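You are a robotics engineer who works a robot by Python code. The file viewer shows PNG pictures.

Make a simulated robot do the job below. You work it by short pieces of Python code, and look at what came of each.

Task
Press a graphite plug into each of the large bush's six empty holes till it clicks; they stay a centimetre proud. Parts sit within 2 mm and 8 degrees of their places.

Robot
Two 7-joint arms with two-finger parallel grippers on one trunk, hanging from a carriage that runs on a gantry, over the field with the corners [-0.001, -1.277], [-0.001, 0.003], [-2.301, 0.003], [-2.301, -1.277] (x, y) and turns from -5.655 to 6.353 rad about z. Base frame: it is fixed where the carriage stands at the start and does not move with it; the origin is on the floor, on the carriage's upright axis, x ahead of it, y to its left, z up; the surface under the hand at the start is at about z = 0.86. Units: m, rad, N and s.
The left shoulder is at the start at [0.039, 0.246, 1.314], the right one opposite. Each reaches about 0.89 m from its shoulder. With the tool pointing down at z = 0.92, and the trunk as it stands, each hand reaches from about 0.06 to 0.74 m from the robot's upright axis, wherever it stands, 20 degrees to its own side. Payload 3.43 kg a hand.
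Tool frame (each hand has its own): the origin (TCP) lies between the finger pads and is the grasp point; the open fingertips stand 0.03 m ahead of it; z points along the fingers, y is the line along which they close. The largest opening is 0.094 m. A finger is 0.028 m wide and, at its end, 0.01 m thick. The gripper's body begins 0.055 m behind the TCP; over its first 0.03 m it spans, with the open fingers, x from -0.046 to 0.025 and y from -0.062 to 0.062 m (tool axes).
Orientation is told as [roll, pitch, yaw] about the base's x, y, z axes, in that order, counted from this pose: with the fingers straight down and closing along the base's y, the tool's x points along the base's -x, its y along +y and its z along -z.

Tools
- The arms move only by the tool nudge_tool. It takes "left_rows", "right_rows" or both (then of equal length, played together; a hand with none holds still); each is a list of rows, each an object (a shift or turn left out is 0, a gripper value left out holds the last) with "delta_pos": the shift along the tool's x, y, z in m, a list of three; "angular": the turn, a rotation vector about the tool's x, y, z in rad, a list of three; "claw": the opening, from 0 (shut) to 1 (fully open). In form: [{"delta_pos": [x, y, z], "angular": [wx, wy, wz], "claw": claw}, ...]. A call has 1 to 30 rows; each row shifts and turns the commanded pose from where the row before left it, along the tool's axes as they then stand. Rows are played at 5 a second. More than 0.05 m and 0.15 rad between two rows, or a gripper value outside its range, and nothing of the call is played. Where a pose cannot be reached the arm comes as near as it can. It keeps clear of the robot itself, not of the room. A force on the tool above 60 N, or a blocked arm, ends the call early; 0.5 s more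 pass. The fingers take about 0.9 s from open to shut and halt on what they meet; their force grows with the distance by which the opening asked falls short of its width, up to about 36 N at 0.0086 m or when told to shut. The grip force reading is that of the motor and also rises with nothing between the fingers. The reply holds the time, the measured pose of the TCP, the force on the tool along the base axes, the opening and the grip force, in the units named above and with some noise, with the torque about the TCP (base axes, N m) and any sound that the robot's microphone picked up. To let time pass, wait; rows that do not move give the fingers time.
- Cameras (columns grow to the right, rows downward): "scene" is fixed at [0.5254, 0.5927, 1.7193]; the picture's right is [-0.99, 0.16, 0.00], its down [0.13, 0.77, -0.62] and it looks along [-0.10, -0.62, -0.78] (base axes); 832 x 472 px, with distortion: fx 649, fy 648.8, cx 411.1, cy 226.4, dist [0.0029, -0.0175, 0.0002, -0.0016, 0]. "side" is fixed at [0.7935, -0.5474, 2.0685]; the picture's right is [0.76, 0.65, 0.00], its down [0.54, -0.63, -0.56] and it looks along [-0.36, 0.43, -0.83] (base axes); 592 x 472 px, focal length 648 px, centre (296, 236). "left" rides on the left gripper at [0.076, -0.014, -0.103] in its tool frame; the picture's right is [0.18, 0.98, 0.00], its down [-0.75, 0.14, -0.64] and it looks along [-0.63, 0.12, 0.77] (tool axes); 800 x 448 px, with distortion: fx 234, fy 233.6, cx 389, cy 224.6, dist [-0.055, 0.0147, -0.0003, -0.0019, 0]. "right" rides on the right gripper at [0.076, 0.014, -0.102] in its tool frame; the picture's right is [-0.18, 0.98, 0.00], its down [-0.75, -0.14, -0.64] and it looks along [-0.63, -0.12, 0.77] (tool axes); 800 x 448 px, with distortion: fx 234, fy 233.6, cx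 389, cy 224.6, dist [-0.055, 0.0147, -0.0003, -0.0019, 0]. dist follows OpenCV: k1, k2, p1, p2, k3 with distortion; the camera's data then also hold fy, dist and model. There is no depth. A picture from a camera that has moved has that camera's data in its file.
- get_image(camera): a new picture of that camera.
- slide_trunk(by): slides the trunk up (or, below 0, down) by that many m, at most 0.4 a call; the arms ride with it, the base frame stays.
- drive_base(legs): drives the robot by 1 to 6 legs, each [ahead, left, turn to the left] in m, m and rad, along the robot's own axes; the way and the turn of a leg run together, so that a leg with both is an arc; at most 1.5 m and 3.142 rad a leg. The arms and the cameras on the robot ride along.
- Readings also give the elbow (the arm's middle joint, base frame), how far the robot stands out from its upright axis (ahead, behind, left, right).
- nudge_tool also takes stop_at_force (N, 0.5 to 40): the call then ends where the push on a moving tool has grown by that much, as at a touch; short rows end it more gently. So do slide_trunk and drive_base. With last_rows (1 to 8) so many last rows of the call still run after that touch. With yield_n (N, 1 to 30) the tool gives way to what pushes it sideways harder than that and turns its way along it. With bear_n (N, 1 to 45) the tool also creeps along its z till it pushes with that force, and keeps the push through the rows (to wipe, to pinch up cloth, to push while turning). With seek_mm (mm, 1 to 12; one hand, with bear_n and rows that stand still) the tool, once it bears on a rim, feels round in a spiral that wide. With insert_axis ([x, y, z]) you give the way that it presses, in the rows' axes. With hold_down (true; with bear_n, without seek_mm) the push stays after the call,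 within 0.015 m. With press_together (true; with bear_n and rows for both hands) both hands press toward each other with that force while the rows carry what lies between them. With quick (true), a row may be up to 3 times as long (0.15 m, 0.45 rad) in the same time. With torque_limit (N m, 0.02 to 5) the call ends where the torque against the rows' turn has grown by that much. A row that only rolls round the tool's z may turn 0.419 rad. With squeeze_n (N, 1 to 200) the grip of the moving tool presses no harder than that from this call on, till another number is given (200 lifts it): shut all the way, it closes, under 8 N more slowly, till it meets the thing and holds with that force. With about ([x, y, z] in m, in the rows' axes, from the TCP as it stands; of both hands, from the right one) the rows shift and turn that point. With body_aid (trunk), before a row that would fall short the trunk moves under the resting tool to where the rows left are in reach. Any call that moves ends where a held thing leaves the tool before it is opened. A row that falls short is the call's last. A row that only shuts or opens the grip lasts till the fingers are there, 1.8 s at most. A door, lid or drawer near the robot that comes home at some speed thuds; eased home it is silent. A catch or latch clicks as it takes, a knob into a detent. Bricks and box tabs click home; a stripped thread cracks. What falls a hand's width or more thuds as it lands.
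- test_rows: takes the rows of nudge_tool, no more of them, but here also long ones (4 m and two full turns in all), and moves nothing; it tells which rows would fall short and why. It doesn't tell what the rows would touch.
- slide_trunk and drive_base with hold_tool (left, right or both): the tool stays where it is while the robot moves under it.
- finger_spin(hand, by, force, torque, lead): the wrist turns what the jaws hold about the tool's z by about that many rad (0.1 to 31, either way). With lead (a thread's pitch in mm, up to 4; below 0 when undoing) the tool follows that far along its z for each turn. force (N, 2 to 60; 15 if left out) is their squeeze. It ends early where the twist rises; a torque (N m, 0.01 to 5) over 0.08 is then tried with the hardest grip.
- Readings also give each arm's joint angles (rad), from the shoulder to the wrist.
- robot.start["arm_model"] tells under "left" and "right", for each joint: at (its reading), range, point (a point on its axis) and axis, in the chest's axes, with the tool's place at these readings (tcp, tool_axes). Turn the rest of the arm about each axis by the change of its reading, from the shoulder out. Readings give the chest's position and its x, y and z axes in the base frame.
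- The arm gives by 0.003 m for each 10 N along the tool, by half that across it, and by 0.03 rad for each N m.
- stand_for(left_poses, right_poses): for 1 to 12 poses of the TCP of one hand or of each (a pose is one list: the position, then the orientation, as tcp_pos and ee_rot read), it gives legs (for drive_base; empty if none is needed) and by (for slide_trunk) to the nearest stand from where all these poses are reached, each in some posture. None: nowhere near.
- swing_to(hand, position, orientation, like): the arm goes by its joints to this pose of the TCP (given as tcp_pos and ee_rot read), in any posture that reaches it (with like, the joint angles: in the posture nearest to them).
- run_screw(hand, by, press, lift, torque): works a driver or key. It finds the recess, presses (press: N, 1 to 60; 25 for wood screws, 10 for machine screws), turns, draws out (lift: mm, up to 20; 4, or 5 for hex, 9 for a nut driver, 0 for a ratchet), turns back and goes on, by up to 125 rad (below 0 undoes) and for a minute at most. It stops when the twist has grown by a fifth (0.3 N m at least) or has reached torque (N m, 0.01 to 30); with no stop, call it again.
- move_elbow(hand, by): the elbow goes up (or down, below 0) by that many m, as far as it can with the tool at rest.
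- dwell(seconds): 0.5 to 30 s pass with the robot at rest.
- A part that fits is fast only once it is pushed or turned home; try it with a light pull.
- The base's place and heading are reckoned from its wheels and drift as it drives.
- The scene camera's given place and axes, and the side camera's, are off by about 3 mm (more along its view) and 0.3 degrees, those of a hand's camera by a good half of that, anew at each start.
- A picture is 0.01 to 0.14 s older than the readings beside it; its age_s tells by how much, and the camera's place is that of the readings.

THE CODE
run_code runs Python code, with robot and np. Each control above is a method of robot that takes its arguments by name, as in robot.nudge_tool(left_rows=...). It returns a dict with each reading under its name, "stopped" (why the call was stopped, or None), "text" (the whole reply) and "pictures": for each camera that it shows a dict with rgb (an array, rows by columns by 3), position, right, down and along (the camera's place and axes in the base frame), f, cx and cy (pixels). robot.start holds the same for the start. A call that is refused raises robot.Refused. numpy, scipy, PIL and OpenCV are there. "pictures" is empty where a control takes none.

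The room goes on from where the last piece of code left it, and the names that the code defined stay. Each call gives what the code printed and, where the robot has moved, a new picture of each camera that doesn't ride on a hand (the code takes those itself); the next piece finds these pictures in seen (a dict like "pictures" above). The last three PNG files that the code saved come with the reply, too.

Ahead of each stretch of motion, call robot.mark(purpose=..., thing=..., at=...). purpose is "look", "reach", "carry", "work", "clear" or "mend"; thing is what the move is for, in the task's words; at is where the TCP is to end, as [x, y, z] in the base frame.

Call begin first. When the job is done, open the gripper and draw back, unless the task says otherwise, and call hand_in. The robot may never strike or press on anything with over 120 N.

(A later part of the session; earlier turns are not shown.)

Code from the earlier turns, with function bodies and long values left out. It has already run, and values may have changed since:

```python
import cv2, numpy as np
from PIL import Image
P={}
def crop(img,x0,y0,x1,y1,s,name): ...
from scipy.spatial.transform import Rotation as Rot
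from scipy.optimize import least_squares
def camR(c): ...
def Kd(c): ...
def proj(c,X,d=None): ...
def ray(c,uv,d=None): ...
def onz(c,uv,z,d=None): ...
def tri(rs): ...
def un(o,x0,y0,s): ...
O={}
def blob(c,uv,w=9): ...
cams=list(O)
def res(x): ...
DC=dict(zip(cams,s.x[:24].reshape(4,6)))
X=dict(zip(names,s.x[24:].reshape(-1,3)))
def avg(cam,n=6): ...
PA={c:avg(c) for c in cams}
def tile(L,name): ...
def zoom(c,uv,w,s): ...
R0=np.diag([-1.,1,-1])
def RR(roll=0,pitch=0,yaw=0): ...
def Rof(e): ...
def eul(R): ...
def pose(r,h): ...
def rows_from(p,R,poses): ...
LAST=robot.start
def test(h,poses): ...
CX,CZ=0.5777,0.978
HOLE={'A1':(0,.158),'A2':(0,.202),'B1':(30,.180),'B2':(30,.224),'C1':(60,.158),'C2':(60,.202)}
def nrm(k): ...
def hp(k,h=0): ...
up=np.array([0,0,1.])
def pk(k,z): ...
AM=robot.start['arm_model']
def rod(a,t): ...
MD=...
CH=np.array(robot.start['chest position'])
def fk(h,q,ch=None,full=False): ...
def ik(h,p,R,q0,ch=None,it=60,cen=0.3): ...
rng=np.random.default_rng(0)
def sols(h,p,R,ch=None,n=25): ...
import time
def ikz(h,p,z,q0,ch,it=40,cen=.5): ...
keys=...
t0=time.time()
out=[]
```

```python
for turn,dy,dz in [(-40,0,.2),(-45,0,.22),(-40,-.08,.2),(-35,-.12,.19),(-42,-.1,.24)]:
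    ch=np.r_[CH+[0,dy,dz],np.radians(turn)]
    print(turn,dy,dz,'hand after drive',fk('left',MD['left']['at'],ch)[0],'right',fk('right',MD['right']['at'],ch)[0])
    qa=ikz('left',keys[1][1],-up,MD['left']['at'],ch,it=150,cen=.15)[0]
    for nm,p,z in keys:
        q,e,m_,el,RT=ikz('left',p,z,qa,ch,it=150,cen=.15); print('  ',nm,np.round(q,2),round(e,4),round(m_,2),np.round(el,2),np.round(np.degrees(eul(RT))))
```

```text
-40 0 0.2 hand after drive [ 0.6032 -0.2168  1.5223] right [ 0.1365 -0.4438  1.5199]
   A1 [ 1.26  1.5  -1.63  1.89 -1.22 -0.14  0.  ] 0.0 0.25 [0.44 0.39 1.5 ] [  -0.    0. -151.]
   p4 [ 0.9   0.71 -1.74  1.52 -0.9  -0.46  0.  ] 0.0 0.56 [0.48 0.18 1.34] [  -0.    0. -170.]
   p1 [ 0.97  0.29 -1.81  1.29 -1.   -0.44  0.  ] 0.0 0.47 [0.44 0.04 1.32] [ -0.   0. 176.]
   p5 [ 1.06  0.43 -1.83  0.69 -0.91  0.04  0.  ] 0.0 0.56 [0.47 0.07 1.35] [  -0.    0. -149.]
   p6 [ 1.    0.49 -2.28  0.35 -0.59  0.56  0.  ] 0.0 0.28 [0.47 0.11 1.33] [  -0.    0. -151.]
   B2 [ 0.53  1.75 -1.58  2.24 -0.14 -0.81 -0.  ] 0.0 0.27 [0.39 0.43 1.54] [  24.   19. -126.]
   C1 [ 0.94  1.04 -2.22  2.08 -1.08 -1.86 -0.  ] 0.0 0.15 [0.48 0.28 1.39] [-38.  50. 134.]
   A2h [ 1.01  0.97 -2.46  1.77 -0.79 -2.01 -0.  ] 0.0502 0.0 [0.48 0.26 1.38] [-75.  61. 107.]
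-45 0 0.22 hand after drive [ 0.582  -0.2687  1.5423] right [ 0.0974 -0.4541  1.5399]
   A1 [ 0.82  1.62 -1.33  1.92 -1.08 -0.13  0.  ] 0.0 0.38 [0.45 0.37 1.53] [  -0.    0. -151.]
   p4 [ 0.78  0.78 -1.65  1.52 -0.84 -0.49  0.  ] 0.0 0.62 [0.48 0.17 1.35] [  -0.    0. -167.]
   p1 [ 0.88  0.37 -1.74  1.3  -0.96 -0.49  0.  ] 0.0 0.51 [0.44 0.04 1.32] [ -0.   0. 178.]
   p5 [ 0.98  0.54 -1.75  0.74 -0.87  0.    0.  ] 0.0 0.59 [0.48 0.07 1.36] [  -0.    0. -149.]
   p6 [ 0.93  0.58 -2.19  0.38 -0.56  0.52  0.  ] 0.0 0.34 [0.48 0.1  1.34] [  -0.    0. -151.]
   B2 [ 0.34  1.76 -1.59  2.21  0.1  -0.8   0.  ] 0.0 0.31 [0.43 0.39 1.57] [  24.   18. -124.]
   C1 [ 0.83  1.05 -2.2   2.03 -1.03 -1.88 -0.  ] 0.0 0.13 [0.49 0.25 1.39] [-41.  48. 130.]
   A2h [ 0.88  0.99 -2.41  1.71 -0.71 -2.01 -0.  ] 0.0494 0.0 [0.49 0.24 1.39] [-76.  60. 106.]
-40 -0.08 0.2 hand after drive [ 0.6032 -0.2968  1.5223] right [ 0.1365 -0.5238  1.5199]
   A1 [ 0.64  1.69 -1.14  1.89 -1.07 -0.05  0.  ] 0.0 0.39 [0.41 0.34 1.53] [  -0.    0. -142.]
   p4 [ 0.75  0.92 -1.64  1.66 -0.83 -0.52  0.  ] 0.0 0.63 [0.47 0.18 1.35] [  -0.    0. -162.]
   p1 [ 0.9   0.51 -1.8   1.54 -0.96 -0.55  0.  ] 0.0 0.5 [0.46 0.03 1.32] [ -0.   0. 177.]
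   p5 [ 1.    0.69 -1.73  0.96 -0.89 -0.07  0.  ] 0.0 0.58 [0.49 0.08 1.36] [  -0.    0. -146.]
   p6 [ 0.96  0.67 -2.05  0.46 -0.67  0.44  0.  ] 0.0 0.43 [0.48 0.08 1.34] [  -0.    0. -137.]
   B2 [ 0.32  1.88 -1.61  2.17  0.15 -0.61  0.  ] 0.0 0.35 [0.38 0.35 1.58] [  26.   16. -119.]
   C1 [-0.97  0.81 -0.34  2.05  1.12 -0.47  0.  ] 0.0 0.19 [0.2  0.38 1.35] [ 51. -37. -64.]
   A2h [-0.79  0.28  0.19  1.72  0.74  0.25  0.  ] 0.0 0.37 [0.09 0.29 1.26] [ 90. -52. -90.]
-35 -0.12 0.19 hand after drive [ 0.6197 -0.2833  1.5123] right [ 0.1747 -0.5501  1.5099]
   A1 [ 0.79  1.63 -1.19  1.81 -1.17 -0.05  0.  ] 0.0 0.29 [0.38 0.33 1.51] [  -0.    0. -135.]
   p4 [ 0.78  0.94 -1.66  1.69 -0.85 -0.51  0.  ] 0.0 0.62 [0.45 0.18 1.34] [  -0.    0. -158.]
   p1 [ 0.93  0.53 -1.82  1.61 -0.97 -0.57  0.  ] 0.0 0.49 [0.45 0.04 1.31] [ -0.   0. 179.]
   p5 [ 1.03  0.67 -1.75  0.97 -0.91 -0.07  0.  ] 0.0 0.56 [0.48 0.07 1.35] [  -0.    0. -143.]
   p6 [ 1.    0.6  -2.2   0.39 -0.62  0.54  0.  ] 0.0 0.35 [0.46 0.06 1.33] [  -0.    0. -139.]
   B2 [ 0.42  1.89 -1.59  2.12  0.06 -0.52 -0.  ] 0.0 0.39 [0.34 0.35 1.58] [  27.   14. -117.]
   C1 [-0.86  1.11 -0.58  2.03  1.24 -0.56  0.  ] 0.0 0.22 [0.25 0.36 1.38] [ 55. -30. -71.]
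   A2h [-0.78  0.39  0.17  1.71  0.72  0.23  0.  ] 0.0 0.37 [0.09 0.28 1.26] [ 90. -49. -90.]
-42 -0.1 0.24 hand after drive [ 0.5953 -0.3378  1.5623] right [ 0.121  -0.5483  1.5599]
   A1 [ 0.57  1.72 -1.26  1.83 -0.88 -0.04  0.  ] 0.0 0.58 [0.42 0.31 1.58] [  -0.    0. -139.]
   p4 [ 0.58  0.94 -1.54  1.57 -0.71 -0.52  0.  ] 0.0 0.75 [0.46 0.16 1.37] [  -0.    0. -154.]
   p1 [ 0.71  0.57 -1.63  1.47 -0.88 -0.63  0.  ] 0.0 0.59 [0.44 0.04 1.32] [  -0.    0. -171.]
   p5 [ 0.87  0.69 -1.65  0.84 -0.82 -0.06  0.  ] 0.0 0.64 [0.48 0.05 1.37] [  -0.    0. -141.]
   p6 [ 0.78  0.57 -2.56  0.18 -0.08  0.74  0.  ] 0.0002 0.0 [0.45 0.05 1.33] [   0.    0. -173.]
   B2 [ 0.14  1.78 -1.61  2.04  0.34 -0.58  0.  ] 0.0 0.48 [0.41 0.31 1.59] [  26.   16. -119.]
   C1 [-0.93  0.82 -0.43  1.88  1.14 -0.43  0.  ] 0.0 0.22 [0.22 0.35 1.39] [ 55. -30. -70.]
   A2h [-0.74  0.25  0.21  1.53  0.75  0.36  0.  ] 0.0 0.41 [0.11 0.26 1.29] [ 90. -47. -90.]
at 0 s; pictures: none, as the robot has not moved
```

```python
from scipy.spatial.transform import Slerp
from scipy.ndimage import gaussian_filter1d
def path(p,R,wps,vmax=.04,wmax=.13,blend=.02,acc=.35):
    """smooth path through waypoints -> list of (p,R), one per row"""
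    W=[(np.array(p,float),R)]+[(np.array(w[0],float),w[1]) for w in wps]
    d=[max(np.linalg.norm(b[0]-a[0])/vmax,Rot.from_matrix(a[1].T@b[1]).magnitude()/wmax,1e-3) for a,b in zip(W,W[1:])]
    s=np.r_[0,np.cumsum(d)]; N=600; t=np.linspace(0,s[-1],N)
    Pp=np.array([np.interp(t,s,[w[0][i] for w in W]) for i in range(3)]).T
    Q=Slerp(s,Rot.from_matrix([w[1] for w in W]))(np.clip(t,0,s[-1])).as_quat()
    for i in range(1,N):
        if Q[i]@Q[i-1]<0: Q[i]*=-1
    Z=np.c_[Pp,Q]
    if len(wps)>1 and blend>0:
        Zp=np.vstack([2*Z[0]-Z[:0:-1],Z,2*Z[-1]-Z[-2::-1]])
        Z=gaussian_filter1d(Zp,min(blend/vmax/(t[1]-t[0]),N/4.2),axis=0)[N-1:2*N-1]
    rot=Rot.from_quat(Z[:,3:])
    ds=np.maximum(np.linalg.norm(np.diff(Z[:,:3],axis=0),axis=1)/vmax,(rot[:-1].inv()*rot[1:]).magnitude()/wmax)+1e-9
    u=np.r_[0,np.cumsum(ds)]; n=1
    while True:
        k=np.arange(n); v=np.minimum(1,np.minimum(acc*(k+.7),acc*(n-k-.3)))
        if v.sum()>=u[-1]: break
        n+=1
    uu=np.clip(np.cumsum(v)*u[-1]/v.sum(),0,u[-1]); Rs=Slerp(u,rot)(uu).as_matrix()
    return [(np.array([np.interp(a,u,Z[:,i]) for i in range(3)]),Rk) for a,Rk in zip(uu,Rs)]
def RH(k,yaw=-90): return Rot.from_euler('y',-HOLE[k][0],degrees=True).as_matrix()@RR(yaw=yaw)
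def Rside(k,az):
    # tool x = outward normal; tool z tangential, az=0 -> over the top toward +x, az=-90 -> toward -y
    z=np.array([np.cos(np.radians(az)),np.sin(np.radians(az)),0]); M=np.c_[up,np.cross(z,up),z]
    return Rot.from_euler('y',-HOLE[k][0],degrees=True).as_matrix()@M
def sim(q,ch,wps,cen=.05):
    p,R=fk('left',q,ch); worst=9; emax=0
    for pp,Rr in path(p,R,wps):
        q,e,m_,el=ik('left',pp,Rr,q,ch,it=11,cen=cen); worst=min(worst,m_); emax=max(emax,e)
    return q,round(worst,2),round(emax,3),np.round(el,2)
Ry=RR(yaw=-90); R6=RR(yaw=-119)
for turn,dy,dz in [(-40,0,.18),(-35,-.12,.18),(-28,-.14,.16),(-40,-.12,.2)]:
    ch=np.r_[CH+[0,dy,dz],np.radians(turn)]; print(turn,dy,dz); q=MD['left']['at']
    def go(nm,q,w):
        o=sim(q,ch,w); print('  ',nm,np.round(o[0],2),o[1:]); return o[0]
    q=go('p5',q,[(pk('p5',1.0),Ry),(pk('p5',.91),Ry)])
    qa=go('A1',q,[(pk('p5',1.1),Ry),(hp('A1',.09),Ry),(hp('A1',.03),Ry)])
    q6=go('p6',qa,[(hp('A1',.09),Ry),(pk('p6',1.1),R6),(pk('p6',.892)+[.008,.015,0],R6)])
    for k,az in [('A2',0),('A2',-45),('A2',-90),('B2',-90),('B2',-130),('C2',-130),('C2',-180)]:
        Rs=Rside(k,az); go(k+str(az),q6,[(pk('p6',1.1),R6),(hp(k,.07)-.025*Rs[:,2],Rs),(hp(k,.015)-.025*Rs[:,2],Rs)])
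    q=go('p1',qa,[(hp('A1',.09),Ry),(pk('p1',1.0),Ry),(pk('p1',.907),Ry)])
    for k in ['B2','C1','C2']: go(k,q,[(pk('p1',1.0),Ry),(hp(k,.09),RH(k)),(hp(k,.03),RH(k))])
```

```text
-40 0 0.18
   p5 [ 1.27  0.43 -2.31  0.91 -0.69  0.24  1.4 ] (np.float64(0.04), np.float64(0.0), array([0.49, 0.06, 1.38]))
   A1 [ 1.71  1.44 -2.23  1.85 -1.07 -0.12  1.07] (np.float64(0.23), np.float64(0.0), array([0.45, 0.37, 1.49]))
   p6 [ 1.07  0.59 -2.15  0.53 -0.7   0.42  0.46] (np.float64(0.23), np.float64(0.0), array([0.49, 0.13, 1.34]))
   A20 [ 1.08  0.99 -2.51  1.83 -0.77 -2.01  0.46] (np.float64(0.0), np.float64(0.084), array([0.49, 0.27, 1.38]))
   A2-45 [-0.27  1.21 -1.25  1.39  1.47  0.19 -1.74] (np.float64(0.0), np.float64(0.069), array([0.36, 0.42, 1.35]))
   A2-90 [-0.22  0.89 -0.43  0.72  1.19  1.65 -1.31] (np.float64(0.0), np.float64(0.049), array([0.34, 0.37, 1.27]))
   B2-90 [ 0.15  1.1  -1.1   0.68 -1.36  1.96  1.89] (np.float64(0.0), np.float64(0.035), array([0.41, 0.36, 1.32]))
   B2-130 [ 0.98  1.16 -2.17  0.8  -1.    1.75  2.22] (np.float64(0.0), np.float64(0.088), array([0.47, 0.31, 1.39]))
   C2-130 [ 0.98  1.56 -2.12  1.47 -0.01  1.01  2.73] (np.float64(0.22), np.float64(0.0), array([0.42, 0.41, 1.46]))
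   C2-180 [ 1.35  1.33 -2.03  1.54 -1.23  0.38  2.42] (np.float64(0.11), np.float64(0.0), array([0.47, 0.34, 1.46]))
   p1 [ 1.16  0.24 -2.07  1.39 -0.91 -0.3   1.85] (np.float64(0.22), np.float64(0.0), array([0.45, 0.01, 1.35]))
   B2 [ 1.42  1.84 -2.3   2.22 -0.31 -0.8   0.59] (np.float64(0.1), np.float64(0.0), array([0.35, 0.46, 1.48]))
   C1 [ 0.78 -0.4  -2.57  2.51 -1.47 -1.14  3.  ] (np.float64(0.0), np.float64(0.709), array([ 0.25, -0.08,  1.26]))
   C2 [ 0.35 -0.4  -2.57  2.51 -1.47 -1.2   3.  ] (np.float64(0.0), np.float64(0.879), array([ 0.16, -0.01,  1.2 ]))
-35 -0.12 0.18
   p5 [ 1.29  0.61 -2.3   1.09 -0.67  0.15  1.25] (np.float64(0.04), np.float64(0.0), array([0.5 , 0.05, 1.39]))
   A1 [ 1.71  1.58 -2.2   1.75 -1.09 -0.09  0.76] (np.float64(0.18), np.float64(0.0), array([0.39, 0.32, 1.48]))
   p6 [ 1.03  0.65 -2.13  0.48 -0.68  0.47  0.29] (np.float64(0.2), np.float64(0.0), array([0.47, 0.07, 1.33]))
   A20 [-0.61  0.97 -0.63  1.59  1.45 -0.21 -2.09] (np.float64(0.0), np.float64(0.135), array([0.25, 0.33, 1.31]))
   A2-45 [-0.45  1.12 -0.94  1.04  1.47  0.45 -1.44] (np.float64(0.0), np.float64(0.094), array([0.3 , 0.33, 1.33]))
   A2-90 [ 0.01  0.91 -0.46  0.33  0.51  2.   -1.86] (np.float64(0.0), np.float64(0.057), array([0.35, 0.25, 1.28]))
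   B2-90 [ 0.07  1.07 -0.97  0.41 -0.56  2.01  2.7 ] (np.float64(0.0), np.float64(0.189), array([0.36, 0.27, 1.31]))
   B2-130 [ 0.73  1.11 -2.08  0.45 -0.27  1.98  2.79] (np.float64(0.0), np.float64(0.887), array([0.43, 0.24, 1.35]))
   C2-130 [ 0.85  1.5  -2.06  1.18 -0.01  1.28  2.64] (np.float64(0.14), np.float64(0.0), array([0.39, 0.32, 1.45]))
   C2-180 [ 1.34  1.36 -2.06  1.36 -1.3   0.39  2.12] (np.float64(0.07), np.float64(0.0), array([0.44, 0.27, 1.46]))
   p1 [ 1.12  0.47 -2.08  1.66 -0.87 -0.46  1.74] (np.float64(0.19), np.float64(0.0), array([0.47, 0.01, 1.34]))
   B2 [ 1.31  1.98 -2.2   2.08 -0.22 -0.52  0.34] (np.float64(0.15), np.float64(0.0), array([0.27, 0.39, 1.51]))
   C1 [ 1.14  0.96 -2.57  1.94 -1.47 -1.86  2.76] (np.float64(0.0), np.float64(0.05), array([0.47, 0.18, 1.38]))
   C2 [ 1.12  0.99 -2.57  1.88 -1.47 -1.93  2.96] (np.float64(0.0), np.float64(0.113), array([0.47, 0.19, 1.38]))
-28 -0.14 0.16
   p5 [ 1.34  0.5  -2.32  1.05 -0.71  0.19  1.21] (np.float64(0.04), np.float64(0.0), array([0.48, 0.04, 1.38]))
   A1 [ 1.78  1.41 -2.24  1.7  -1.11 -0.02  0.76] (np.float64(0.2), np.float64(0.0), array([0.38, 0.31, 1.47]))
   p6 [ 1.07  0.46 -2.32  0.29 -0.67  0.64  0.32] (np.float64(0.19), np.float64(0.0), array([0.44, 0.05, 1.3 ]))
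   A20 [-0.31  1.14 -1.    1.62  1.47 -0.32 -2.06] (np.float64(0.0), np.float64(0.092), array([0.26, 0.34, 1.31]))
   A2-45 [-0.03  1.23 -1.42  1.06  1.47  0.36 -1.4 ] (np.float64(0.0), np.float64(0.066), array([0.3 , 0.33, 1.33]))
   A2-90 [ 0.24  0.92 -0.69  0.31  0.47  2.   -1.85] (np.float64(0.0), np.float64(0.025), array([0.34, 0.25, 1.27]))
   B2-90 [ 0.35  1.07 -1.24  0.41 -0.56  2.01  2.75] (np.float64(0.0), np.float64(0.234), array([0.35, 0.27, 1.3 ]))
   B2-130 [ 2.31  2.1  -2.57  2.14  0.73  2.01  3.  ] (np.float64(0.0), np.float64(0.916), array([0.27, 0.36, 1.38]))
   C2-130 [ 1.01  1.33 -1.93  0.99 -0.91  1.3   1.97] (np.float64(0.04), np.float64(0.0), array([0.38, 0.3 , 1.41]))
   C2-180 [ 1.47  1.2  -2.14  1.29 -1.37  0.42  2.07] (np.float64(0.01), np.float64(0.0), array([0.42, 0.26, 1.44]))
   p1 [ 1.18  0.41 -2.11  1.69 -0.91 -0.43  1.72] (np.float64(0.17), np.float64(0.0), array([0.46, 0.02, 1.34]))
   B2 [ 1.49  1.92 -2.18  2.07 -0.42 -0.51  0.33] (np.float64(0.16), np.float64(0.0), array([0.22, 0.39, 1.46]))
   C1 [ 1.33  0.85 -2.57  1.99 -1.47 -1.83  2.9 ] (np.float64(0.0), np.float64(0.157), array([0.46, 0.17, 1.39]))
   C2 [ 1.34  0.9  -2.57  1.96 -1.47 -1.91  3.  ] (np.float64(0.0), np.float64(0.212), array([0.46, 0.18, 1.4 ]))
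-40 -0.12 0.2
   p5 [ 1.23  0.71 -2.28  1.11 -0.62  0.12  1.26] (np.float64(0.03), np.float64(0.0), array([0.51, 0.04, 1.4 ]))
   A1 [ 1.62  1.7  -2.17  1.76 -1.02 -0.1   0.73] (np.float64(0.22), np.float64(0.0), array([0.39, 0.31, 1.5 ]))
   p6 [ 0.95  0.75 -2.08  0.51 -0.61  0.46  0.32] (np.float64(0.25), np.float64(0.0), array([0.48, 0.07, 1.35]))
   A20 [-0.72  0.85 -0.5   1.51  1.44 -0.14 -2.04] (np.float64(0.0), np.float64(0.163), array([0.24, 0.32, 1.32]))
   A2-45 [-0.61  0.95 -0.63  0.92  1.46  0.61 -1.4 ] (np.float64(0.0), np.float64(0.117), array([0.28, 0.31, 1.33]))
   A2-90 [ 0.01  0.93 -0.62  0.18  0.    2.01 -2.43] (np.float64(0.0), np.float64(0.077), array([0.38, 0.22, 1.3 ]))
   B2-90 [-0.09  0.94 -0.68  0.22 -0.19  2.01  3.  ] (np.float64(0.0), np.float64(0.135), array([0.36, 0.24, 1.3 ]))
   B2-130 [ 0.46  1.03 -1.96  0.2  -0.25  2.01  2.67] (np.float64(0.0), np.float64(1.075), array([0.43, 0.19, 1.33]))
   C2-130 [-0.04  1.45 -1.37  1.06  0.51  1.29  3.  ] (np.float64(0.0), np.float64(0.046), array([0.4 , 0.3 , 1.44]))
   C2-180 [ 1.19  1.45 -2.    1.37 -1.21  0.41  2.13] (np.float64(0.14), np.float64(0.0), array([0.45, 0.26, 1.48]))
   p1 [ 1.05  0.55 -2.06  1.66 -0.82 -0.5   1.72] (np.float64(0.26), np.float64(0.0), array([ 0.48, -0.  ,  1.35]))
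   B2 [ 1.1   1.96 -2.22  2.05  0.02 -0.49  0.38] (np.float64(0.17), np.float64(0.0), array([0.32, 0.36, 1.55]))
   C1 [ 0.99  1.   -2.57  1.88 -1.47 -1.88  2.77] (np.float64(0.0), np.float64(0.002), array([0.48, 0.16, 1.38]))
   C2 [ 0.94  1.01 -2.57  1.81 -1.47 -1.93  2.96] (np.float64(0.0), np.float64(0.104), array([0.48, 0.16, 1.38]))
at 0 s; pictures: none, as the robot has not moved
```

```python
t0=time.time()
def sim2(q,ch,wps,cen=.05):
    p,R=fk('left',q,ch); emax=0
    for pp,Rr in path(p,R,wps,vmax=.08,wmax=.26,acc=1):
        q,e,m_,el=ik('left',pp,Rr,q,ch,it=12,cen=cen); emax=max(emax,e)
    return q,(round(float(m_),2) if emax<.002 else -round(float(emax),3))
for turn,dy in [(-10,-.1),(-10,-.2),(-20,0),(-20,-.1),(-20,-.2),(-20,-.3),(-30,0),(-30,-.1),(-30,-.2),(-40,0)]:
  for dz in [.12,.2,.28]:
    ch=np.r_[CH+[0,dy,dz],np.radians(turn)]; q=MD['left']['at']; o={}
    q,o['p4']=sim2(q,ch,[(pk('p4',1.0),Ry),(pk('p4',.91),Ry)])
    qa,o['A1']=sim2(q,ch,[(pk('p4',1.1),Ry),(hp('A1',.09),Ry),(hp('A1',.03),Ry)])
    _,o['p5']=sim2(qa,ch,[(hp('A1',.09),Ry),(pk('p5',1.0),Ry),(pk('p5',.91),Ry)])
    q6,o['p6']=sim2(qa,ch,[(hp('A1',.09),Ry),(pk('p6',1.1),R6),(pk('p6',.892)+[.008,.015,0],R6)])
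    Rs=Rside('C2',-150); _,o['C2s']=sim2(q6,ch,[(pk('p6',1.1),R6),(hp('C2',.07)-.025*Rs[:,2],Rs),(hp('C2',.015)-.025*Rs[:,2],Rs)])
    q,o['p1']=sim2(qa,ch,[(hp('A1',.09),Ry),(pk('p1',1.0),Ry),(pk('p1',.907),Ry)])
    for k in ['B2','C1']: _,o[k]=sim2(q,ch,[(pk('p1',1.0),Ry),(hp(k,.09),RH(k)),(hp(k,.03),RH(k))])
    _,o['C1via']=sim2(q,ch,[(pk('p1',1.0),Ry),([.44,.13,1.05],RH('B1')),(hp(k,.07),RH(k)),(hp(k,.03),RH(k))])
    print(turn,dy,dz,o)
print(time.time()-t0)
```

```text
-10 -0.1 0.12 {'p4': 0.19, 'A1': 0.23, 'p5': 0.06, 'p6': -0.203, 'C2s': -0.005, 'p1': 0.35, 'B2': 0.27, 'C1': -0.288, 'C1via': 0.12}
-10 -0.1 0.2 {'p4': 0.18, 'A1': 0.27, 'p5': -0.225, 'p6': -0.22, 'C2s': -0.007, 'p1': 0.32, 'B2': 0.3, 'C1': -0.341, 'C1via': 0.12}
-10 -0.1 0.28 {'p4': 0.17, 'A1': 0.3, 'p5': -0.26, 'p6': -0.227, 'C2s': -0.116, 'p1': 0.22, 'B2': 0.3, 'C1': -0.543, 'C1via': 0.12}
-10 -0.2 0.12 {'p4': 0.17, 'A1': 0.25, 'p5': 0.36, 'p6': -0.172, 'C2s': -0.031, 'p1': 0.4, 'B2': 0.31, 'C1': 0.15, 'C1via': 0.14}
-10 -0.2 0.2 {'p4': 0.18, 'A1': 0.29, 'p5': -0.07, 'p6': -0.179, 'C2s': -0.018, 'p1': 0.43, 'B2': 0.36, 'C1': 0.17, 'C1via': 0.24}
-10 -0.2 0.28 {'p4': 0.19, 'A1': 0.32, 'p5': -0.211, 'p6': -0.198, 'C2s': -0.086, 'p1': 0.47, 'B2': 0.37, 'C1': 0.18, 'C1via': 0.26}
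-20 0 0.12 {'p4': 0.21, 'A1': 0.23, 'p5': 0.0, 'p6': -0.17, 'C2s': 0.32, 'p1': 0.25, 'B2': 0.22, 'C1': -0.414, 'C1via': 0.0}
-20 0 0.2 {'p4': 0.19, 'A1': 0.27, 'p5': -0.223, 'p6': -0.193, 'C2s': 0.44, 'p1': 0.2, 'B2': 0.24, 'C1': -0.044, 'C1via': -0.053}
-20 0 0.28 {'p4': 0.17, 'A1': 0.3, 'p5': -0.256, 'p6': -0.209, 'C2s': -0.007, 'p1': -0.046, 'B2': 0.25, 'C1': -0.116, 'C1via': -0.146}
-20 -0.1 0.12 {'p4': 0.19, 'A1': 0.23, 'p5': 0.37, 'p6': -0.028, 'C2s': -0.004, 'p1': 0.41, 'B2': 0.23, 'C1': -0.16, 'C1via': 0.13}
-20 -0.1 0.2 {'p4': 0.19, 'A1': 0.28, 'p5': 0.08, 'p6': -0.156, 'C2s': -0.837, 'p1': 0.44, 'B2': 0.27, 'C1': -0.212, 'C1via': 0.16}
-20 -0.1 0.28 {'p4': 0.19, 'A1': 0.31, 'p5': -0.197, 'p6': -0.177, 'C2s': -0.443, 'p1': 0.43, 'B2': 0.27, 'C1': -0.304, 'C1via': 0.14}
-20 -0.2 0.12 {'p4': 0.18, 'A1': 0.29, 'p5': 0.42, 'p6': 0.02, 'C2s': -0.006, 'p1': 0.4, 'B2': 0.36, 'C1': -0.002, 'C1via': -0.003}
-20 -0.2 0.2 {'p4': 0.19, 'A1': 0.32, 'p5': 0.43, 'p6': -0.129, 'C2s': -0.905, 'p1': 0.45, 'B2': 0.34, 'C1': -0.005, 'C1via': 0.21}
-20 -0.2 0.28 {'p4': 0.21, 'A1': 0.34, 'p5': -0.126, 'p6': -0.147, 'C2s': -0.596, 'p1': 0.49, 'B2': 0.35, 'C1': -0.005, 'C1via': 0.28}
-20 -0.3 0.12 {'p4': 0.16, 'A1': 0.24, 'p5': 0.45, 'p6': -0.085, 'C2s': -1.307, 'p1': 0.39, 'B2': 0.47, 'C1': 0.02, 'C1via': -0.083}
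-20 -0.3 0.2 {'p4': 0.2, 'A1': 0.38, 'p5': 0.48, 'p6': -0.094, 'C2s': -0.051, 'p1': 0.44, 'B2': 0.4, 'C1': 0.23, 'C1via': 0.16}
-20 -0.3 0.28 {'p4': 0.23, 'A1': 0.38, 'p5': -0.072, 'p6': -0.124, 'C2s': -0.943, 'p1': 0.5, 'B2': 0.4, 'C1': 0.29, 'C1via': 0.36}
-30 0 0.12 {'p4': 0.21, 'A1': 0.22, 'p5': 0.35, 'p6': 0.25, 'C2s': 0.41, 'p1': 0.41, 'B2': 0.15, 'C1': -0.495, 'C1via': -0.567}
-30 0 0.2 {'p4': 0.2, 'A1': 0.26, 'p5': 0.02, 'p6': -0.129, 'C2s': 0.59, 'p1': 0.41, 'B2': 0.2, 'C1': -0.354, 'C1via': -0.051}
-30 0 0.28 {'p4': 0.2, 'A1': 0.29, 'p5': -0.193, 'p6': -0.153, 'C2s': 0.66, 'p1': 0.29, 'B2': 0.2, 'C1': -0.036, 'C1via': -0.117}
-30 -0.1 0.12 {'p4': 0.19, 'A1': 0.24, 'p5': 0.39, 'p6': 0.34, 'C2s': 0.26, 'p1': 0.41, 'B2': 0.3, 'C1': -0.805, 'C1via': -0.058}
-30 -0.1 0.2 {'p4': 0.19, 'A1': 0.29, 'p5': 0.42, 'p6': -0.076, 'C2s': -0.948, 'p1': 0.45, 'B2': 0.26, 'C1': -0.066, 'C1via': -0.036}
-30 -0.1 0.28 {'p4': 0.21, 'A1': 0.31, 'p5': -0.091, 'p6': -0.122, 'C2s': -0.956, 'p1': 0.5, 'B2': 0.25, 'C1': -0.18, 'C1via': -0.011}
-30 -0.2 0.12 {'p4': 0.16, 'A1': -0.012, 'p5': -0.003, 'p6': -0.005, 'C2s': -0.016, 'p1': -0.008, 'B2': 0.36, 'C1': -0.335, 'C1via': -0.117}
-30 -0.2 0.2 {'p4': 0.2, 'A1': 0.37, 'p5': 0.46, 'p6': -0.052, 'C2s': -1.186, 'p1': 0.44, 'B2': 0.33, 'C1': -0.027, 'C1via': 0.09}
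-30 -0.2 0.28 {'p4': 0.23, 'A1': 0.35, 'p5': 0.37, 'p6': -0.083, 'C2s': -1.3, 'p1': 0.49, 'B2': 0.3, 'C1': -0.015, 'C1via': 0.17}
-40 0 0.12 {'p4': 0.2, 'A1': 0.2, 'p5': 0.37, 'p6': 0.34, 'C2s': 0.43, 'p1': 0.41, 'B2': -0.011, 'C1': -0.574, 'C1via': 0.21}
-40 0 0.2 {'p4': 0.21, 'A1': 0.26, 'p5': 0.4, 'p6': 0.29, 'C2s': 0.59, 'p1': 0.46, 'B2': 0.18, 'C1': -0.675, 'C1via': -0.046}
-40 0 0.28 {'p4': 0.22, 'A1': 0.29, 'p5': -0.09, 'p6': -0.094, 'C2s': -1.016, 'p1': 0.5, 'B2': 0.18, 'C1': 0.05, 'C1via': -0.381}
7.911913871765137
at 0 s; pictures: none, as the robot has not moved
```

```python
def show(r):
    global LAST
    LAST=r
    print('t',r['clock'],'stop',r['stopped'],'p',r['left_tcp_pos'],'e',np.round(np.degrees(r['left_ee_rot']),2),'F',r['left_ft_force'],'T',r['left_wrist_torque'],'w',r['left_grip_width'],r['left_grasp_force'],'q',r['left_joint angles'])
    return r
robot.mark(purpose='reach',thing='graphite plug in the tray',at=[0.6226,-0.0974,0.911])
r=show(robot.slide_trunk(by=0.18,hold_tool='left'))
if r['stopped'] is None:
    r=show(robot.drive_base(legs=[[0,0,-0.70]]))
print(r['text'])
```

```text
t 3.1 stop None p [0.6003, 0.2236, 1.3212] e [-0.06 -0.11  0.  ] F [0.2, -0.7, 0.0] T [0.0, 0.02, 0.0] w 0.094 0.0 q [2.094, 0.354, -2.29, 1.286, -1.204, 0.611, 2.438]
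t 5.4 stop None p [0.6047, -0.2144, 1.3215] e [  0.06  -0.17 -39.65] F [0.0, 0.6, -0.4] T [0.0, 0.0, -0.02] w 0.094 0.1 q [2.096, 0.353, -2.29, 1.286, -1.206, 0.611, 2.438]
clock: 5.4
left_tcp_pos: [0.6047, -0.2144, 1.3215]
left_ee_rot: [0.001, -0.003, -0.692]
left_ft_force: [0.0, 0.6, -0.4]
left_wrist_torque: [0.0, 0.0, -0.02]
left_grip_width: 0.094
left_grasp_force: 0.1
left_joint angles: [2.096, 0.353, -2.29, 1.286, -1.206, 0.611, 2.438]
left_elbow: [0.4735, 0.0512, 1.64]
right_tcp_pos: [0.1395, -0.4407, 1.4993]
right_ee_rot: [-0.001, 0.0, -0.694]
right_ft_force: [0.1, -0.8, -0.2]
right_wrist_torque: [0.0, 0.01, 0.0]
right_grip_width: 0.0943
right_grasp_force: 0.1
right_joint angles: [-0.248, 2.534, 0.709, 2.035, -1.237, 0.911, 2.684]
right_elbow: [-0.1674, -0.4123, 1.7691]
trunk travel left (down, up): [-0.647, 0.134]
robot x, y, heading: [-0.0022, 0.0027, -0.691]
stands out: [0.656, 0.094, 0.426, 0.504]
chest position: [-0.0009, 0.0001, 1.4936]
chest axes: [[0.7689, -0.6393, 0.0], [0.6393, 0.7689, 0.0001], [-0.0001, -0.0001, 1.0]]
at 5 s; pictures: scene, side
```

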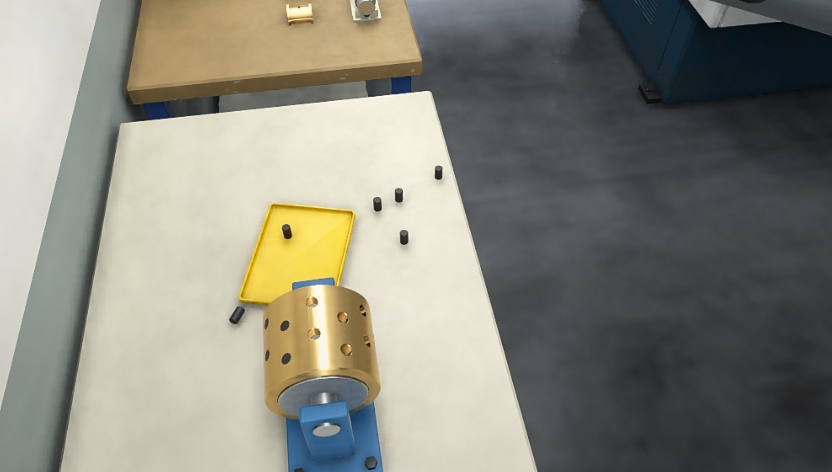

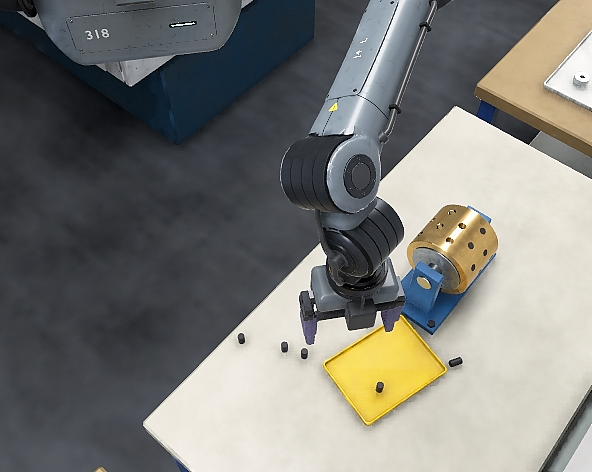

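```python
Rs=Rside('C2',-165)
test('left',[(pk('p5',.96),Ry),(pk('p5',.91),Ry),(pk('p5',1.1),Ry),(hp('A1',.07),Ry),(hp('A1',.031),Ry),(hp('A1',.09),Ry),
 (pk('p6',1.1),R6),(pk('p6',.892)+[.008,.015,0],R6),(pk('p6',1.12),R6),([.52,.17,1.14],Rside('C2',-160)),(hp('C2',.06)-.025*Rs[:,2],Rs),(hp('C2',.015)-.025*Rs[:,2],Rs)])
V={}
V['v1']=avg('left'); Image.fromarray(V['v1']['rgb']).save('a.png')
for k in ['p1','p2','p3','p4','p5','p6']:
    uv=proj(V['v1'],X[k],DC['left'])[0]
    if 10<uv[0]<790 and 10<uv[1]<438: print(k,uv,np.array(blob(V['v1'],uv,9))-uv)
```

```text
left every row is in reach
p5 [445.1173  59.7714] [ 0.8314 -0.7724]
p6 [524.9087  62.7809] [ 0.5263 -0.6028]
at 5 s; pictures: scene, side, a.png
```

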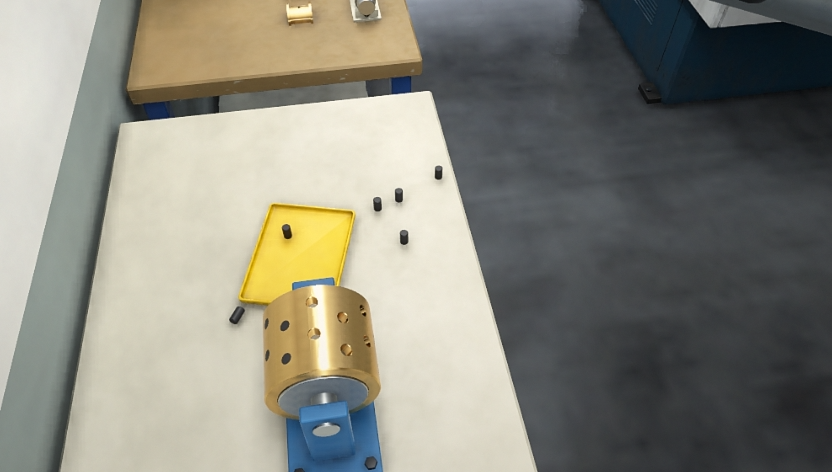

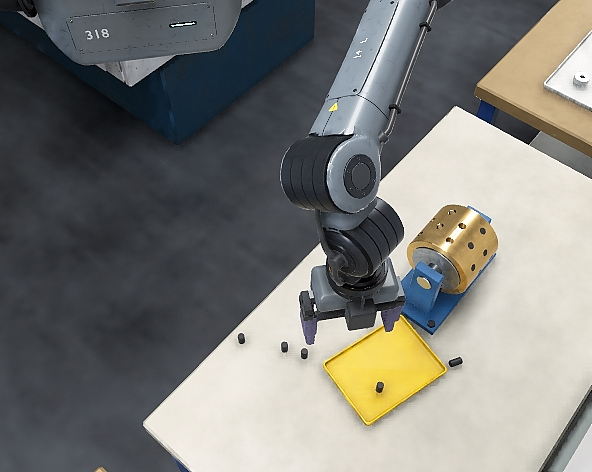

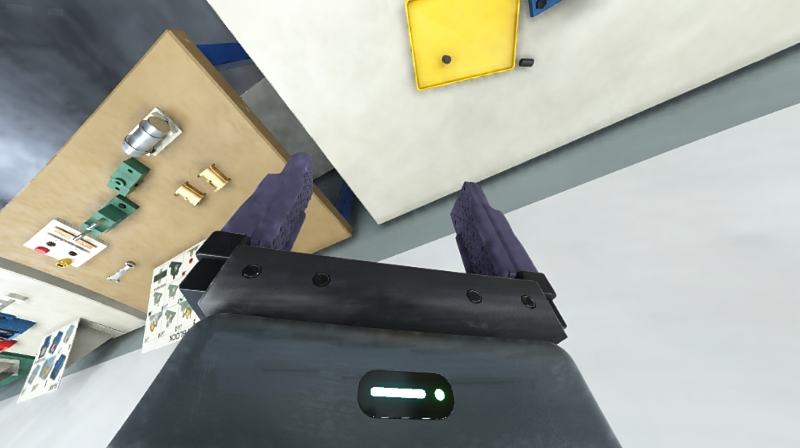

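```python
CMD=pose(LAST,'left')
def move(wps,claw=None,claw_at=0,base=None,vmax=.04,wmax=.13,blend=.02,check=False,**kw):
    global CMD
    p,R=CMD if base is None else base
    ps=path(p,R,wps,vmax,wmax,blend); rows=rows_from(p,R,ps)
    if claw is not None: rows[min(claw_at,len(rows)-1)]['claw']=claw/0.094
    if check:
        t=robot.test_rows(left_rows=rows[:30])['text']
        if 'every row' not in t: raise Exception(t)
    for i in range(0,len(rows),30):
        r=robot.nudge_tool(left_rows=rows[i:i+30],**kw)
        if r['stopped']: break
    show(r); CMD=ps[-1] if r['stopped'] is None else pose(r,'left')
    pm,Rm=pose(r,'left'); print('   err mm',(pm-ps[-1][0])*1e3,'deg',np.degrees(Rot.from_matrix(Rm@ps[-1][1].T).as_rotvec()),[l for l in r['text'].split('\n') if 'sound' in l or 'hear' in l])
    return r
def snap(name,n=4):
    c=avg('left',n); c['tcp']=pose(LAST,'left'); V[name]=c; return c
robot.mark(purpose='reach',thing='graphite plug in the tray',at=[0.6226,-0.0974,0.911])
r=move([(pk('p5',1.02),Ry),(pk('p5',.935),Ry)],claw=.034)
c=snap('v2'); Image.fromarray(c['rgb']).save('a.png'); crop(c['rgb'],320,100,460,240,7,'b.png')
print(proj(c,X['p5'],DC['left']), r['pictures'].keys())
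```

```text
t 8.3 stop None p [0.6213, -0.0954, 0.9349] e [ -0.11  -0.17 -89.84] F [-0.9, -0.1, 0.6] T [0.03, 0.02, 0.01] w 0.0342 0.1 q [1.285, 0.508, -2.161, 0.995, -0.813, 0.148, 1.318]
   err mm [-1.3314  1.9656 -0.1   ] deg [-0.172   0.1144  0.16  ] []
[[391.822  168.7708]] dict_keys([])
at 8 s; pictures: scene, side, a.png, b.png
```

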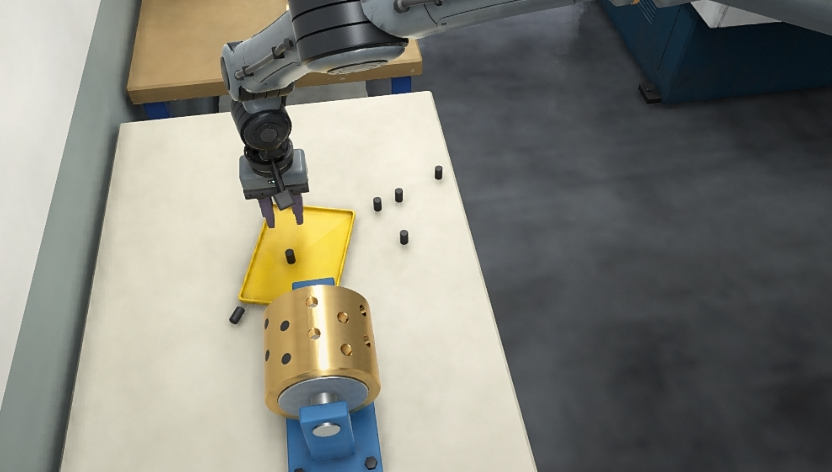

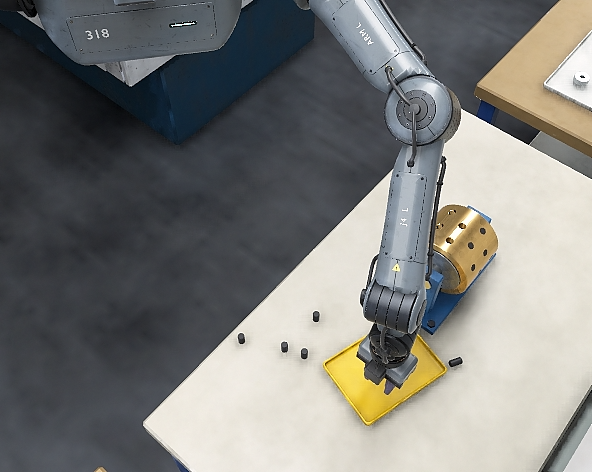

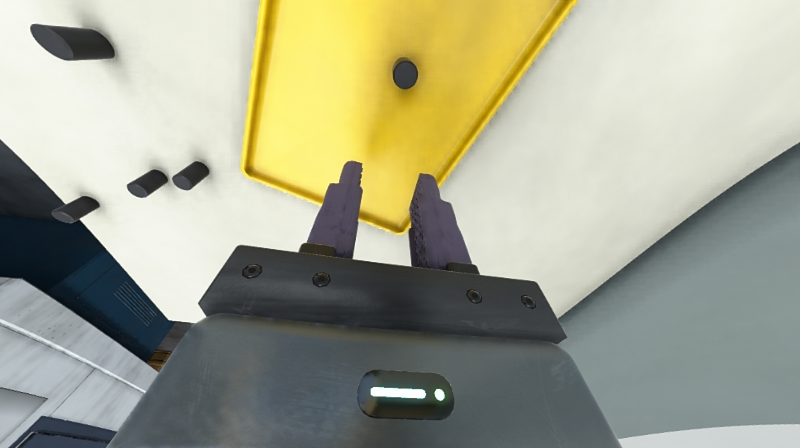

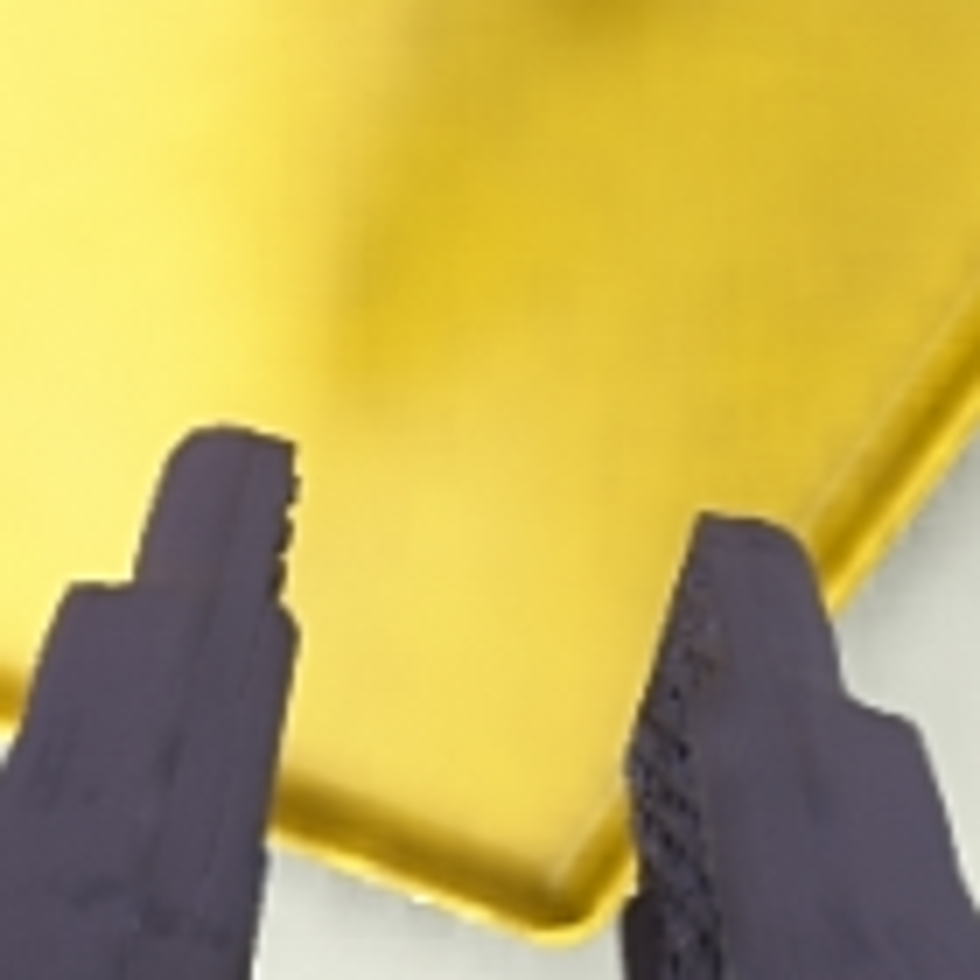

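```python
from scipy.ndimage import map_coordinates
from scipy.spatial import ConvexHull
def cyl_pts(cen,ax,r=.006,L=.025,n=48):
    ax=ax/np.linalg.norm(ax); a=np.cross(ax,[.3,.5,.1]); a/=np.linalg.norm(a); b=np.cross(ax,a); t=np.linspace(0,2*np.pi,n,endpoint=False)
    ring=r*(np.outer(np.cos(t),a)+np.outer(np.sin(t),b)); return np.vstack([cen+ring+ax*L/2,cen+ring-ax*L/2])
def hull(c,pts,d): uv=proj(c,pts,d); H=ConvexHull(uv); return uv[H.vertices],H.equations
def edges(c,poly,w=3.,n=40,thr=45):
    g=c['rgb'].astype(float)[:,:,:2].mean(2); Pp=np.vstack([poly,poly[:1]]); s=np.r_[0,np.cumsum(np.linalg.norm(np.diff(Pp,axis=0),axis=1))]
    f=lambda t:np.array([np.interp(t%s[-1],s,Pp[:,0]),np.interp(t%s[-1],s,Pp[:,1])]); E=[]; ts=np.arange(-w,w+.01,.1)
    for t in np.linspace(0,s[-1],n,endpoint=False):
        p=f(t); d=f(t+.7)-f(t-.7); nn=np.array([d[1],-d[0]]); nn/=np.linalg.norm(nn)
        if nn@(p-poly.mean(0))<0: nn=-nn
        q=p+np.outer(ts,nn); v=map_coordinates(g,[q[:,1],q[:,0]],order=1); gr=gaussian_filter1d(v,5,order=1,mode='nearest'); i=gr.argmax()
        if 2<i<len(ts)-3 and v[min(i+12,len(ts)-1)]-v[max(i-12,0)]>thr: E.append(q[i])
    return np.array(E)
def sdist(c,pts,d,E): eq=hull(c,pts,d)[1]; return (E@eq[:,:2].T+eq[:,2]).max(1)
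def overlay(c,polys,pts,cen,w,s):
    im=zoom(c,cen,w,s).copy(); o=np.round(cen)-w
    T=lambda a:(((np.asarray(a)-o+.5)*s-.5)*16).round().astype(np.int32)
    for i,p in enumerate(polys): cv2.polylines(im,[T(p)],True,[(0,255,0),(255,0,255),(0,255,255)][i%3],1,cv2.LINE_AA,4)
    for e in pts: cv2.circle(im,tuple(int(v) for v in T(e)),24,(255,0,0),-1,cv2.LINE_AA,4)
    return im
def plug_edges(c,cen,ax,d,recenter=True):
    poly=hull(c,cyl_pts(cen,ax),d)[0]
    for it in range(3):
        E=edges(c,poly,w=4 if it==0 else 2.5); eq=ConvexHull(poly).equations
        sh=least_squares(lambda s:((E-s)@eq[:,:2].T+eq[:,2]).max(1),[0,0],loss='soft_l1',f_scale=.5).x; poly=poly+sh
    return E
S2=avg('scene'); c=V['v2']
X['p5old']=X['p5'].copy()
X['p5']=tri([ray(S2,blob(S2,(290,256),12),DC['scene']),ray(c,blob(c,(405,74),26),DC['left'])]); print(X['p5'])
obs=[]
for k in ['p1','p2','p3','p4','p5']:
    obs.append((k,'scene',S2)); obs.append((k,'left',c))
    if k!='p5': obs.append((k,'side',PA['side'])); obs.append((k,'right',PA['right']))
obs+=[('p5old','scene',PA['scene']),('p5old','side',PA['side']),('p5old','left',PA['left']),('p5old','left',V['v1'])]
ims=[]; OB=[]
for k,cn,cc in obs:
    E=plug_edges(cc,X[k],up,DC[cn]); OB.append((k,cn,cc,E))
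    if cc is c: ims.append(overlay(cc,[hull(cc,cyl_pts(X[k],up),DC[cn])[0]],E,proj(cc,X[k],DC[cn])[0],48,3))
tile(ims,'a.png')
for k in ['p1','p2','p3','p4','p6']: print(k,np.array(blob(S2,O['scene'][k],12))-blob(PA['scene'],O['scene'][k],12))
```

```text
[ 0.6174 -0.0338  0.8908]
p1 [-0.0266 -0.0579]
p2 [-0.0297 -0.0058]
p3 [-0.0105  0.0562]
p4 [-0.0325  0.1088]
p6 [-0.2912  0.2857]
at 8 s; pictures: a.png
```

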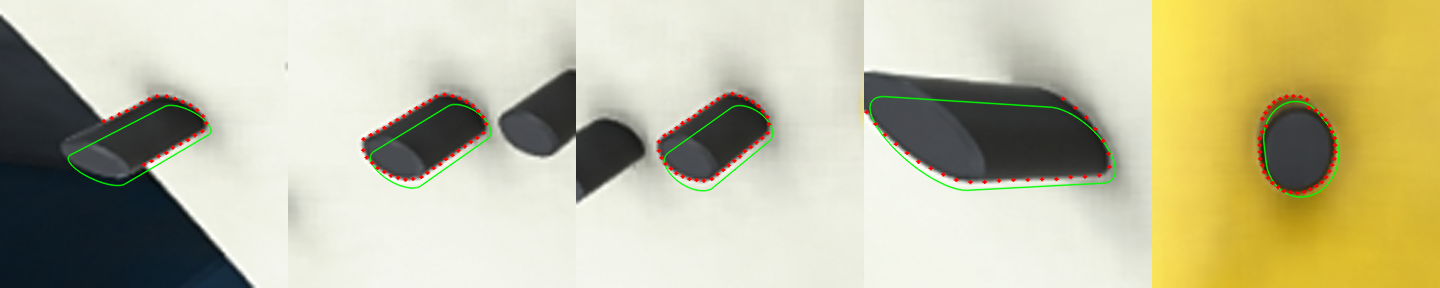

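```python
Ls=[robot.get_image(camera='left')['pictures']['left'] for _ in range(6)]
print(np.std([l['position'] for l in Ls],0),np.std([l['along'] for l in Ls],0))
X['p5']=onz(S2,(290,256),.8763,DC['scene']); print(X['p5'],onz(c,(405,74),.8763,DC['left']))
OB=[o for o in OB if o[0]!='p5']+[('p5',cn,cc,plug_edges(cc,X['p5'],up,DC[cn])) for cn,cc in [('scene',S2),('left',c)]]
ax6=lambda a:np.array([np.cos(a),np.sin(a),0])
for cn,cc in [('scene',PA['scene']),('side',PA['side']),('left',PA['left']),('left',V['v1'])]: OB.append(('p6',cn,cc,plug_edges(cc,X['p6'],ax6(1.065),DC[cn])))
HA=dict(A=0,B=30,C=60,D=-30,E=-60)
PT=[(k,cn,P[cn],np.array(O[cn][k]),.4) for cn in cams for k in O[cn] if k[0] in HA]
FT=[(c,np.array(v),sg*.0171) for v,sg in zip(un({0:(297,443),1:(703,513)},320,100,7).values(),(-1,1))]
RIM=[]
par=dict(zt=[.8605],L=[.025],r=[.006],tray=[.003],a6=[1.065],bush=[CX,.191,CZ,0,0,.07,.022],fx=[.012],hr=[.0062],bias=[0,0,0,0],**{'d'+k:DC[k] for k in cams},**{k:X[k][:2] for k in ['p1','p2','p3','p4','p5','p5old','p6']})
def holeP(k,b):
    a=np.radians(HA[k[0]])+b[4]; y=((-1.5 if k[0] in 'ACE' else -.5)+2*(int(k[1])-1))*b[6]; Rz=rod(up,b[3]); n=Rz@np.array([-np.sin(a),0,np.cos(a)])
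    return np.array(b[:3])+Rz@[0,y,0]+b[5]*n,n,Rz@[0,1,0]
def rimP(k,b,hr,n=60):
    p,nn,ay=holeP(k,b); tt=np.cross(ay,nn); t=np.linspace(0,2*np.pi,n,endpoint=False); u=hr*np.cos(t)
    return p+np.outer(u,tt)+np.outer(hr*np.sin(t),ay)+np.outer(np.sqrt(b[5]**2-u*u)-b[5],nn)
def plugP(k,p):
    if k=='p6': return np.r_[p[k],p['zt'][0]+p['r'][0]],ax6(p['a6'][0])
    return np.r_[p[k],p['zt'][0]+p['L'][0]/2+(p['tray'][0] if k[:2]=='p5' else 0)],up
def BA(verbose=True):
    global par
    ks=list(par); ix=np.cumsum([0]+[len(par[k]) for k in ks]); unp=lambda x:{k:x[ix[i]:ix[i+1]] for i,k in enumerate(ks)}
    def f(x,rep=False):
        p=unp(x); r=[]
        for k,cn,cc,E in OB:
            if len(E)<5: continue
            e=sdist(cc,cyl_pts(*plugP(k,p),p['r'][0],p['L'][0]),p['d'+cn],E)-p['bias'][cams.index(cn)]; r.append(e/.3/np.sqrt(len(E)/5))
            if rep: print(k,cn,round(np.sqrt(np.mean(e**2)),2),end='; ')
        for k,cn,cc,uv,sg in PT: r.append((proj(cc,holeP(k,p['bush'])[0],p['d'+cn])[0]-uv)/sg)
        for k,cn,cc,E in RIM:
            e=sdist(cc,rimP(k,p['bush'],p['hr'][0] if k[0] in 'ABC' else p['r'][0]),p['d'+cn],E); r.append(e/.3/np.sqrt(len(E)/5))
            if rep: print(k,cn,round(np.sqrt(np.mean(e**2)),2),end='; ')
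        for cc,uv,y in FT: r.append((proj(cc,cc['tcp'][0]+cc['tcp'][1]@[p['fx'][0],y,.03],p['dleft'])[0]-uv)/.4)
        for i,cn in enumerate(cams): r.append(p['d'+cn]/((1 if i<2 else .55)*np.array([.002,.002,.004,.004,.004,.004])))
        r.append([(p['fx'][0]-.012)/.002,(p['r'][0]-.006)/.0003,(p['hr'][0]-.0062)/.0005]); r.append(p['bias']/.3)
        return np.concatenate(r)
    s=least_squares(f,np.concatenate([np.array(par[k],float) for k in ks]),loss='soft_l1',x_scale='jac',max_nfev=25)
    par=unp(s.x); sd=unp(np.sqrt(np.diag(np.linalg.pinv(s.jac.T@s.jac))))
    if verbose:
        f(s.x,True); print()
        for k in ks: print(k,par[k],'+-',sd[k])
BA()
```

```text
[0. 0. 0.] [0. 0. 0.]
[ 0.6193 -0.0452  0.8763] [ 0.6185 -0.0356  0.8763]
p1 scene 0.19; p1 left 0.19; p1 side 0.12; p1 right 0.19; p2 scene 0.13; p2 left 0.16; p2 side 0.15; p2 right 0.14; p3 scene 0.17; p3 left 0.16; p3 side 0.15; p3 right 0.14; p4 scene 0.22; p4 left 0.24; p4 side 0.25; p4 right 0.27; p5old scene 0.26; p5old side 0.27; p5old left 0.17; p5old left 0.1; p5 scene 1.75; p5 left 0.77; p6 scene 0.21; p6 side 0.16; p6 left 0.22; p6 left 0.17; 
zt [0.8578] +- [0.0017]
L [0.0234] +- [0.0002]
r [0.0067] +- [0.0001]
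tray [0.0054] +- [0.0005]
a6 [1.0579] +- [0.0229]
bush [0.5791 0.1929 0.9761 0.001  0.0034 0.0697 0.0221] +- [0.0005 0.0005 0.0016 0.0028 0.0043 0.0002 0.0001]
fx [0.0125] +- [0.0008]
hr [0.0062] +- [0.0005]
bias [ 0.038   0.0209  0.0659 -0.0358] +- [0.0729 0.0698 0.0946 0.0812]
dscene [-0.0003  0.0029 -0.0019  0.0011 -0.0009 -0.    ] +- [0.0012 0.0021 0.0019 0.0019 0.0012 0.0018]
dside [ 0.0008  0.0001 -0.0009 -0.0005  0.0007 -0.0009] +- [0.002  0.0018 0.0022 0.0015 0.0015 0.0014]
dleft [ 0.0018 -0.0011  0.0024  0.0005 -0.0005 -0.0009] +- [0.0005 0.001  0.0014 0.0012 0.0013 0.0007]
dright [ 0.0006  0.0001  0.0022 -0.0004  0.0001  0.0026] +- [0.001  0.0009 0.0014 0.0017 0.0017 0.0016]
p1 [ 0.3502 -0.1914] +- [0.0006 0.0006]
p2 [ 0.4286 -0.1494] +- [0.0005 0.0005]
p3 [ 0.4681 -0.1349] +- [0.0004 0.0005]
p4 [ 0.434  -0.0567] +- [0.0004 0.0004]
p5 [ 0.6199 -0.0363] +- [0.0004 0.0005]
p5old [ 0.624  -0.0955] +- [0.0005 0.0005]
p6 [0.7068 0.0471] +- [0.0005 0.0006]
at 8 s; pictures: none, as the robot has not moved
```

```python
S3=avg('scene'); c3=snap('v3'); D3=avg('side')
ims=[]
for cn,cc in [('scene',S2),('scene',S3),('left',c),('left',c3)]:
    pts=cyl_pts(*plugP('p5',par),par['r'][0],par['L'][0]); 
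    ims.append(overlay(cc,[hull(cc,pts,par['d'+cn])[0]],[],proj(cc,pts.mean(0),par['d'+cn])[0],24,8))
tile(ims,'a.png'); Image.fromarray(c3['rgb']).save('b.png'); crop(S3['rgb'],220,150,380,330,6,'c.png')
```

```text
at 8 s; pictures: a.png, b.png, c.png
```

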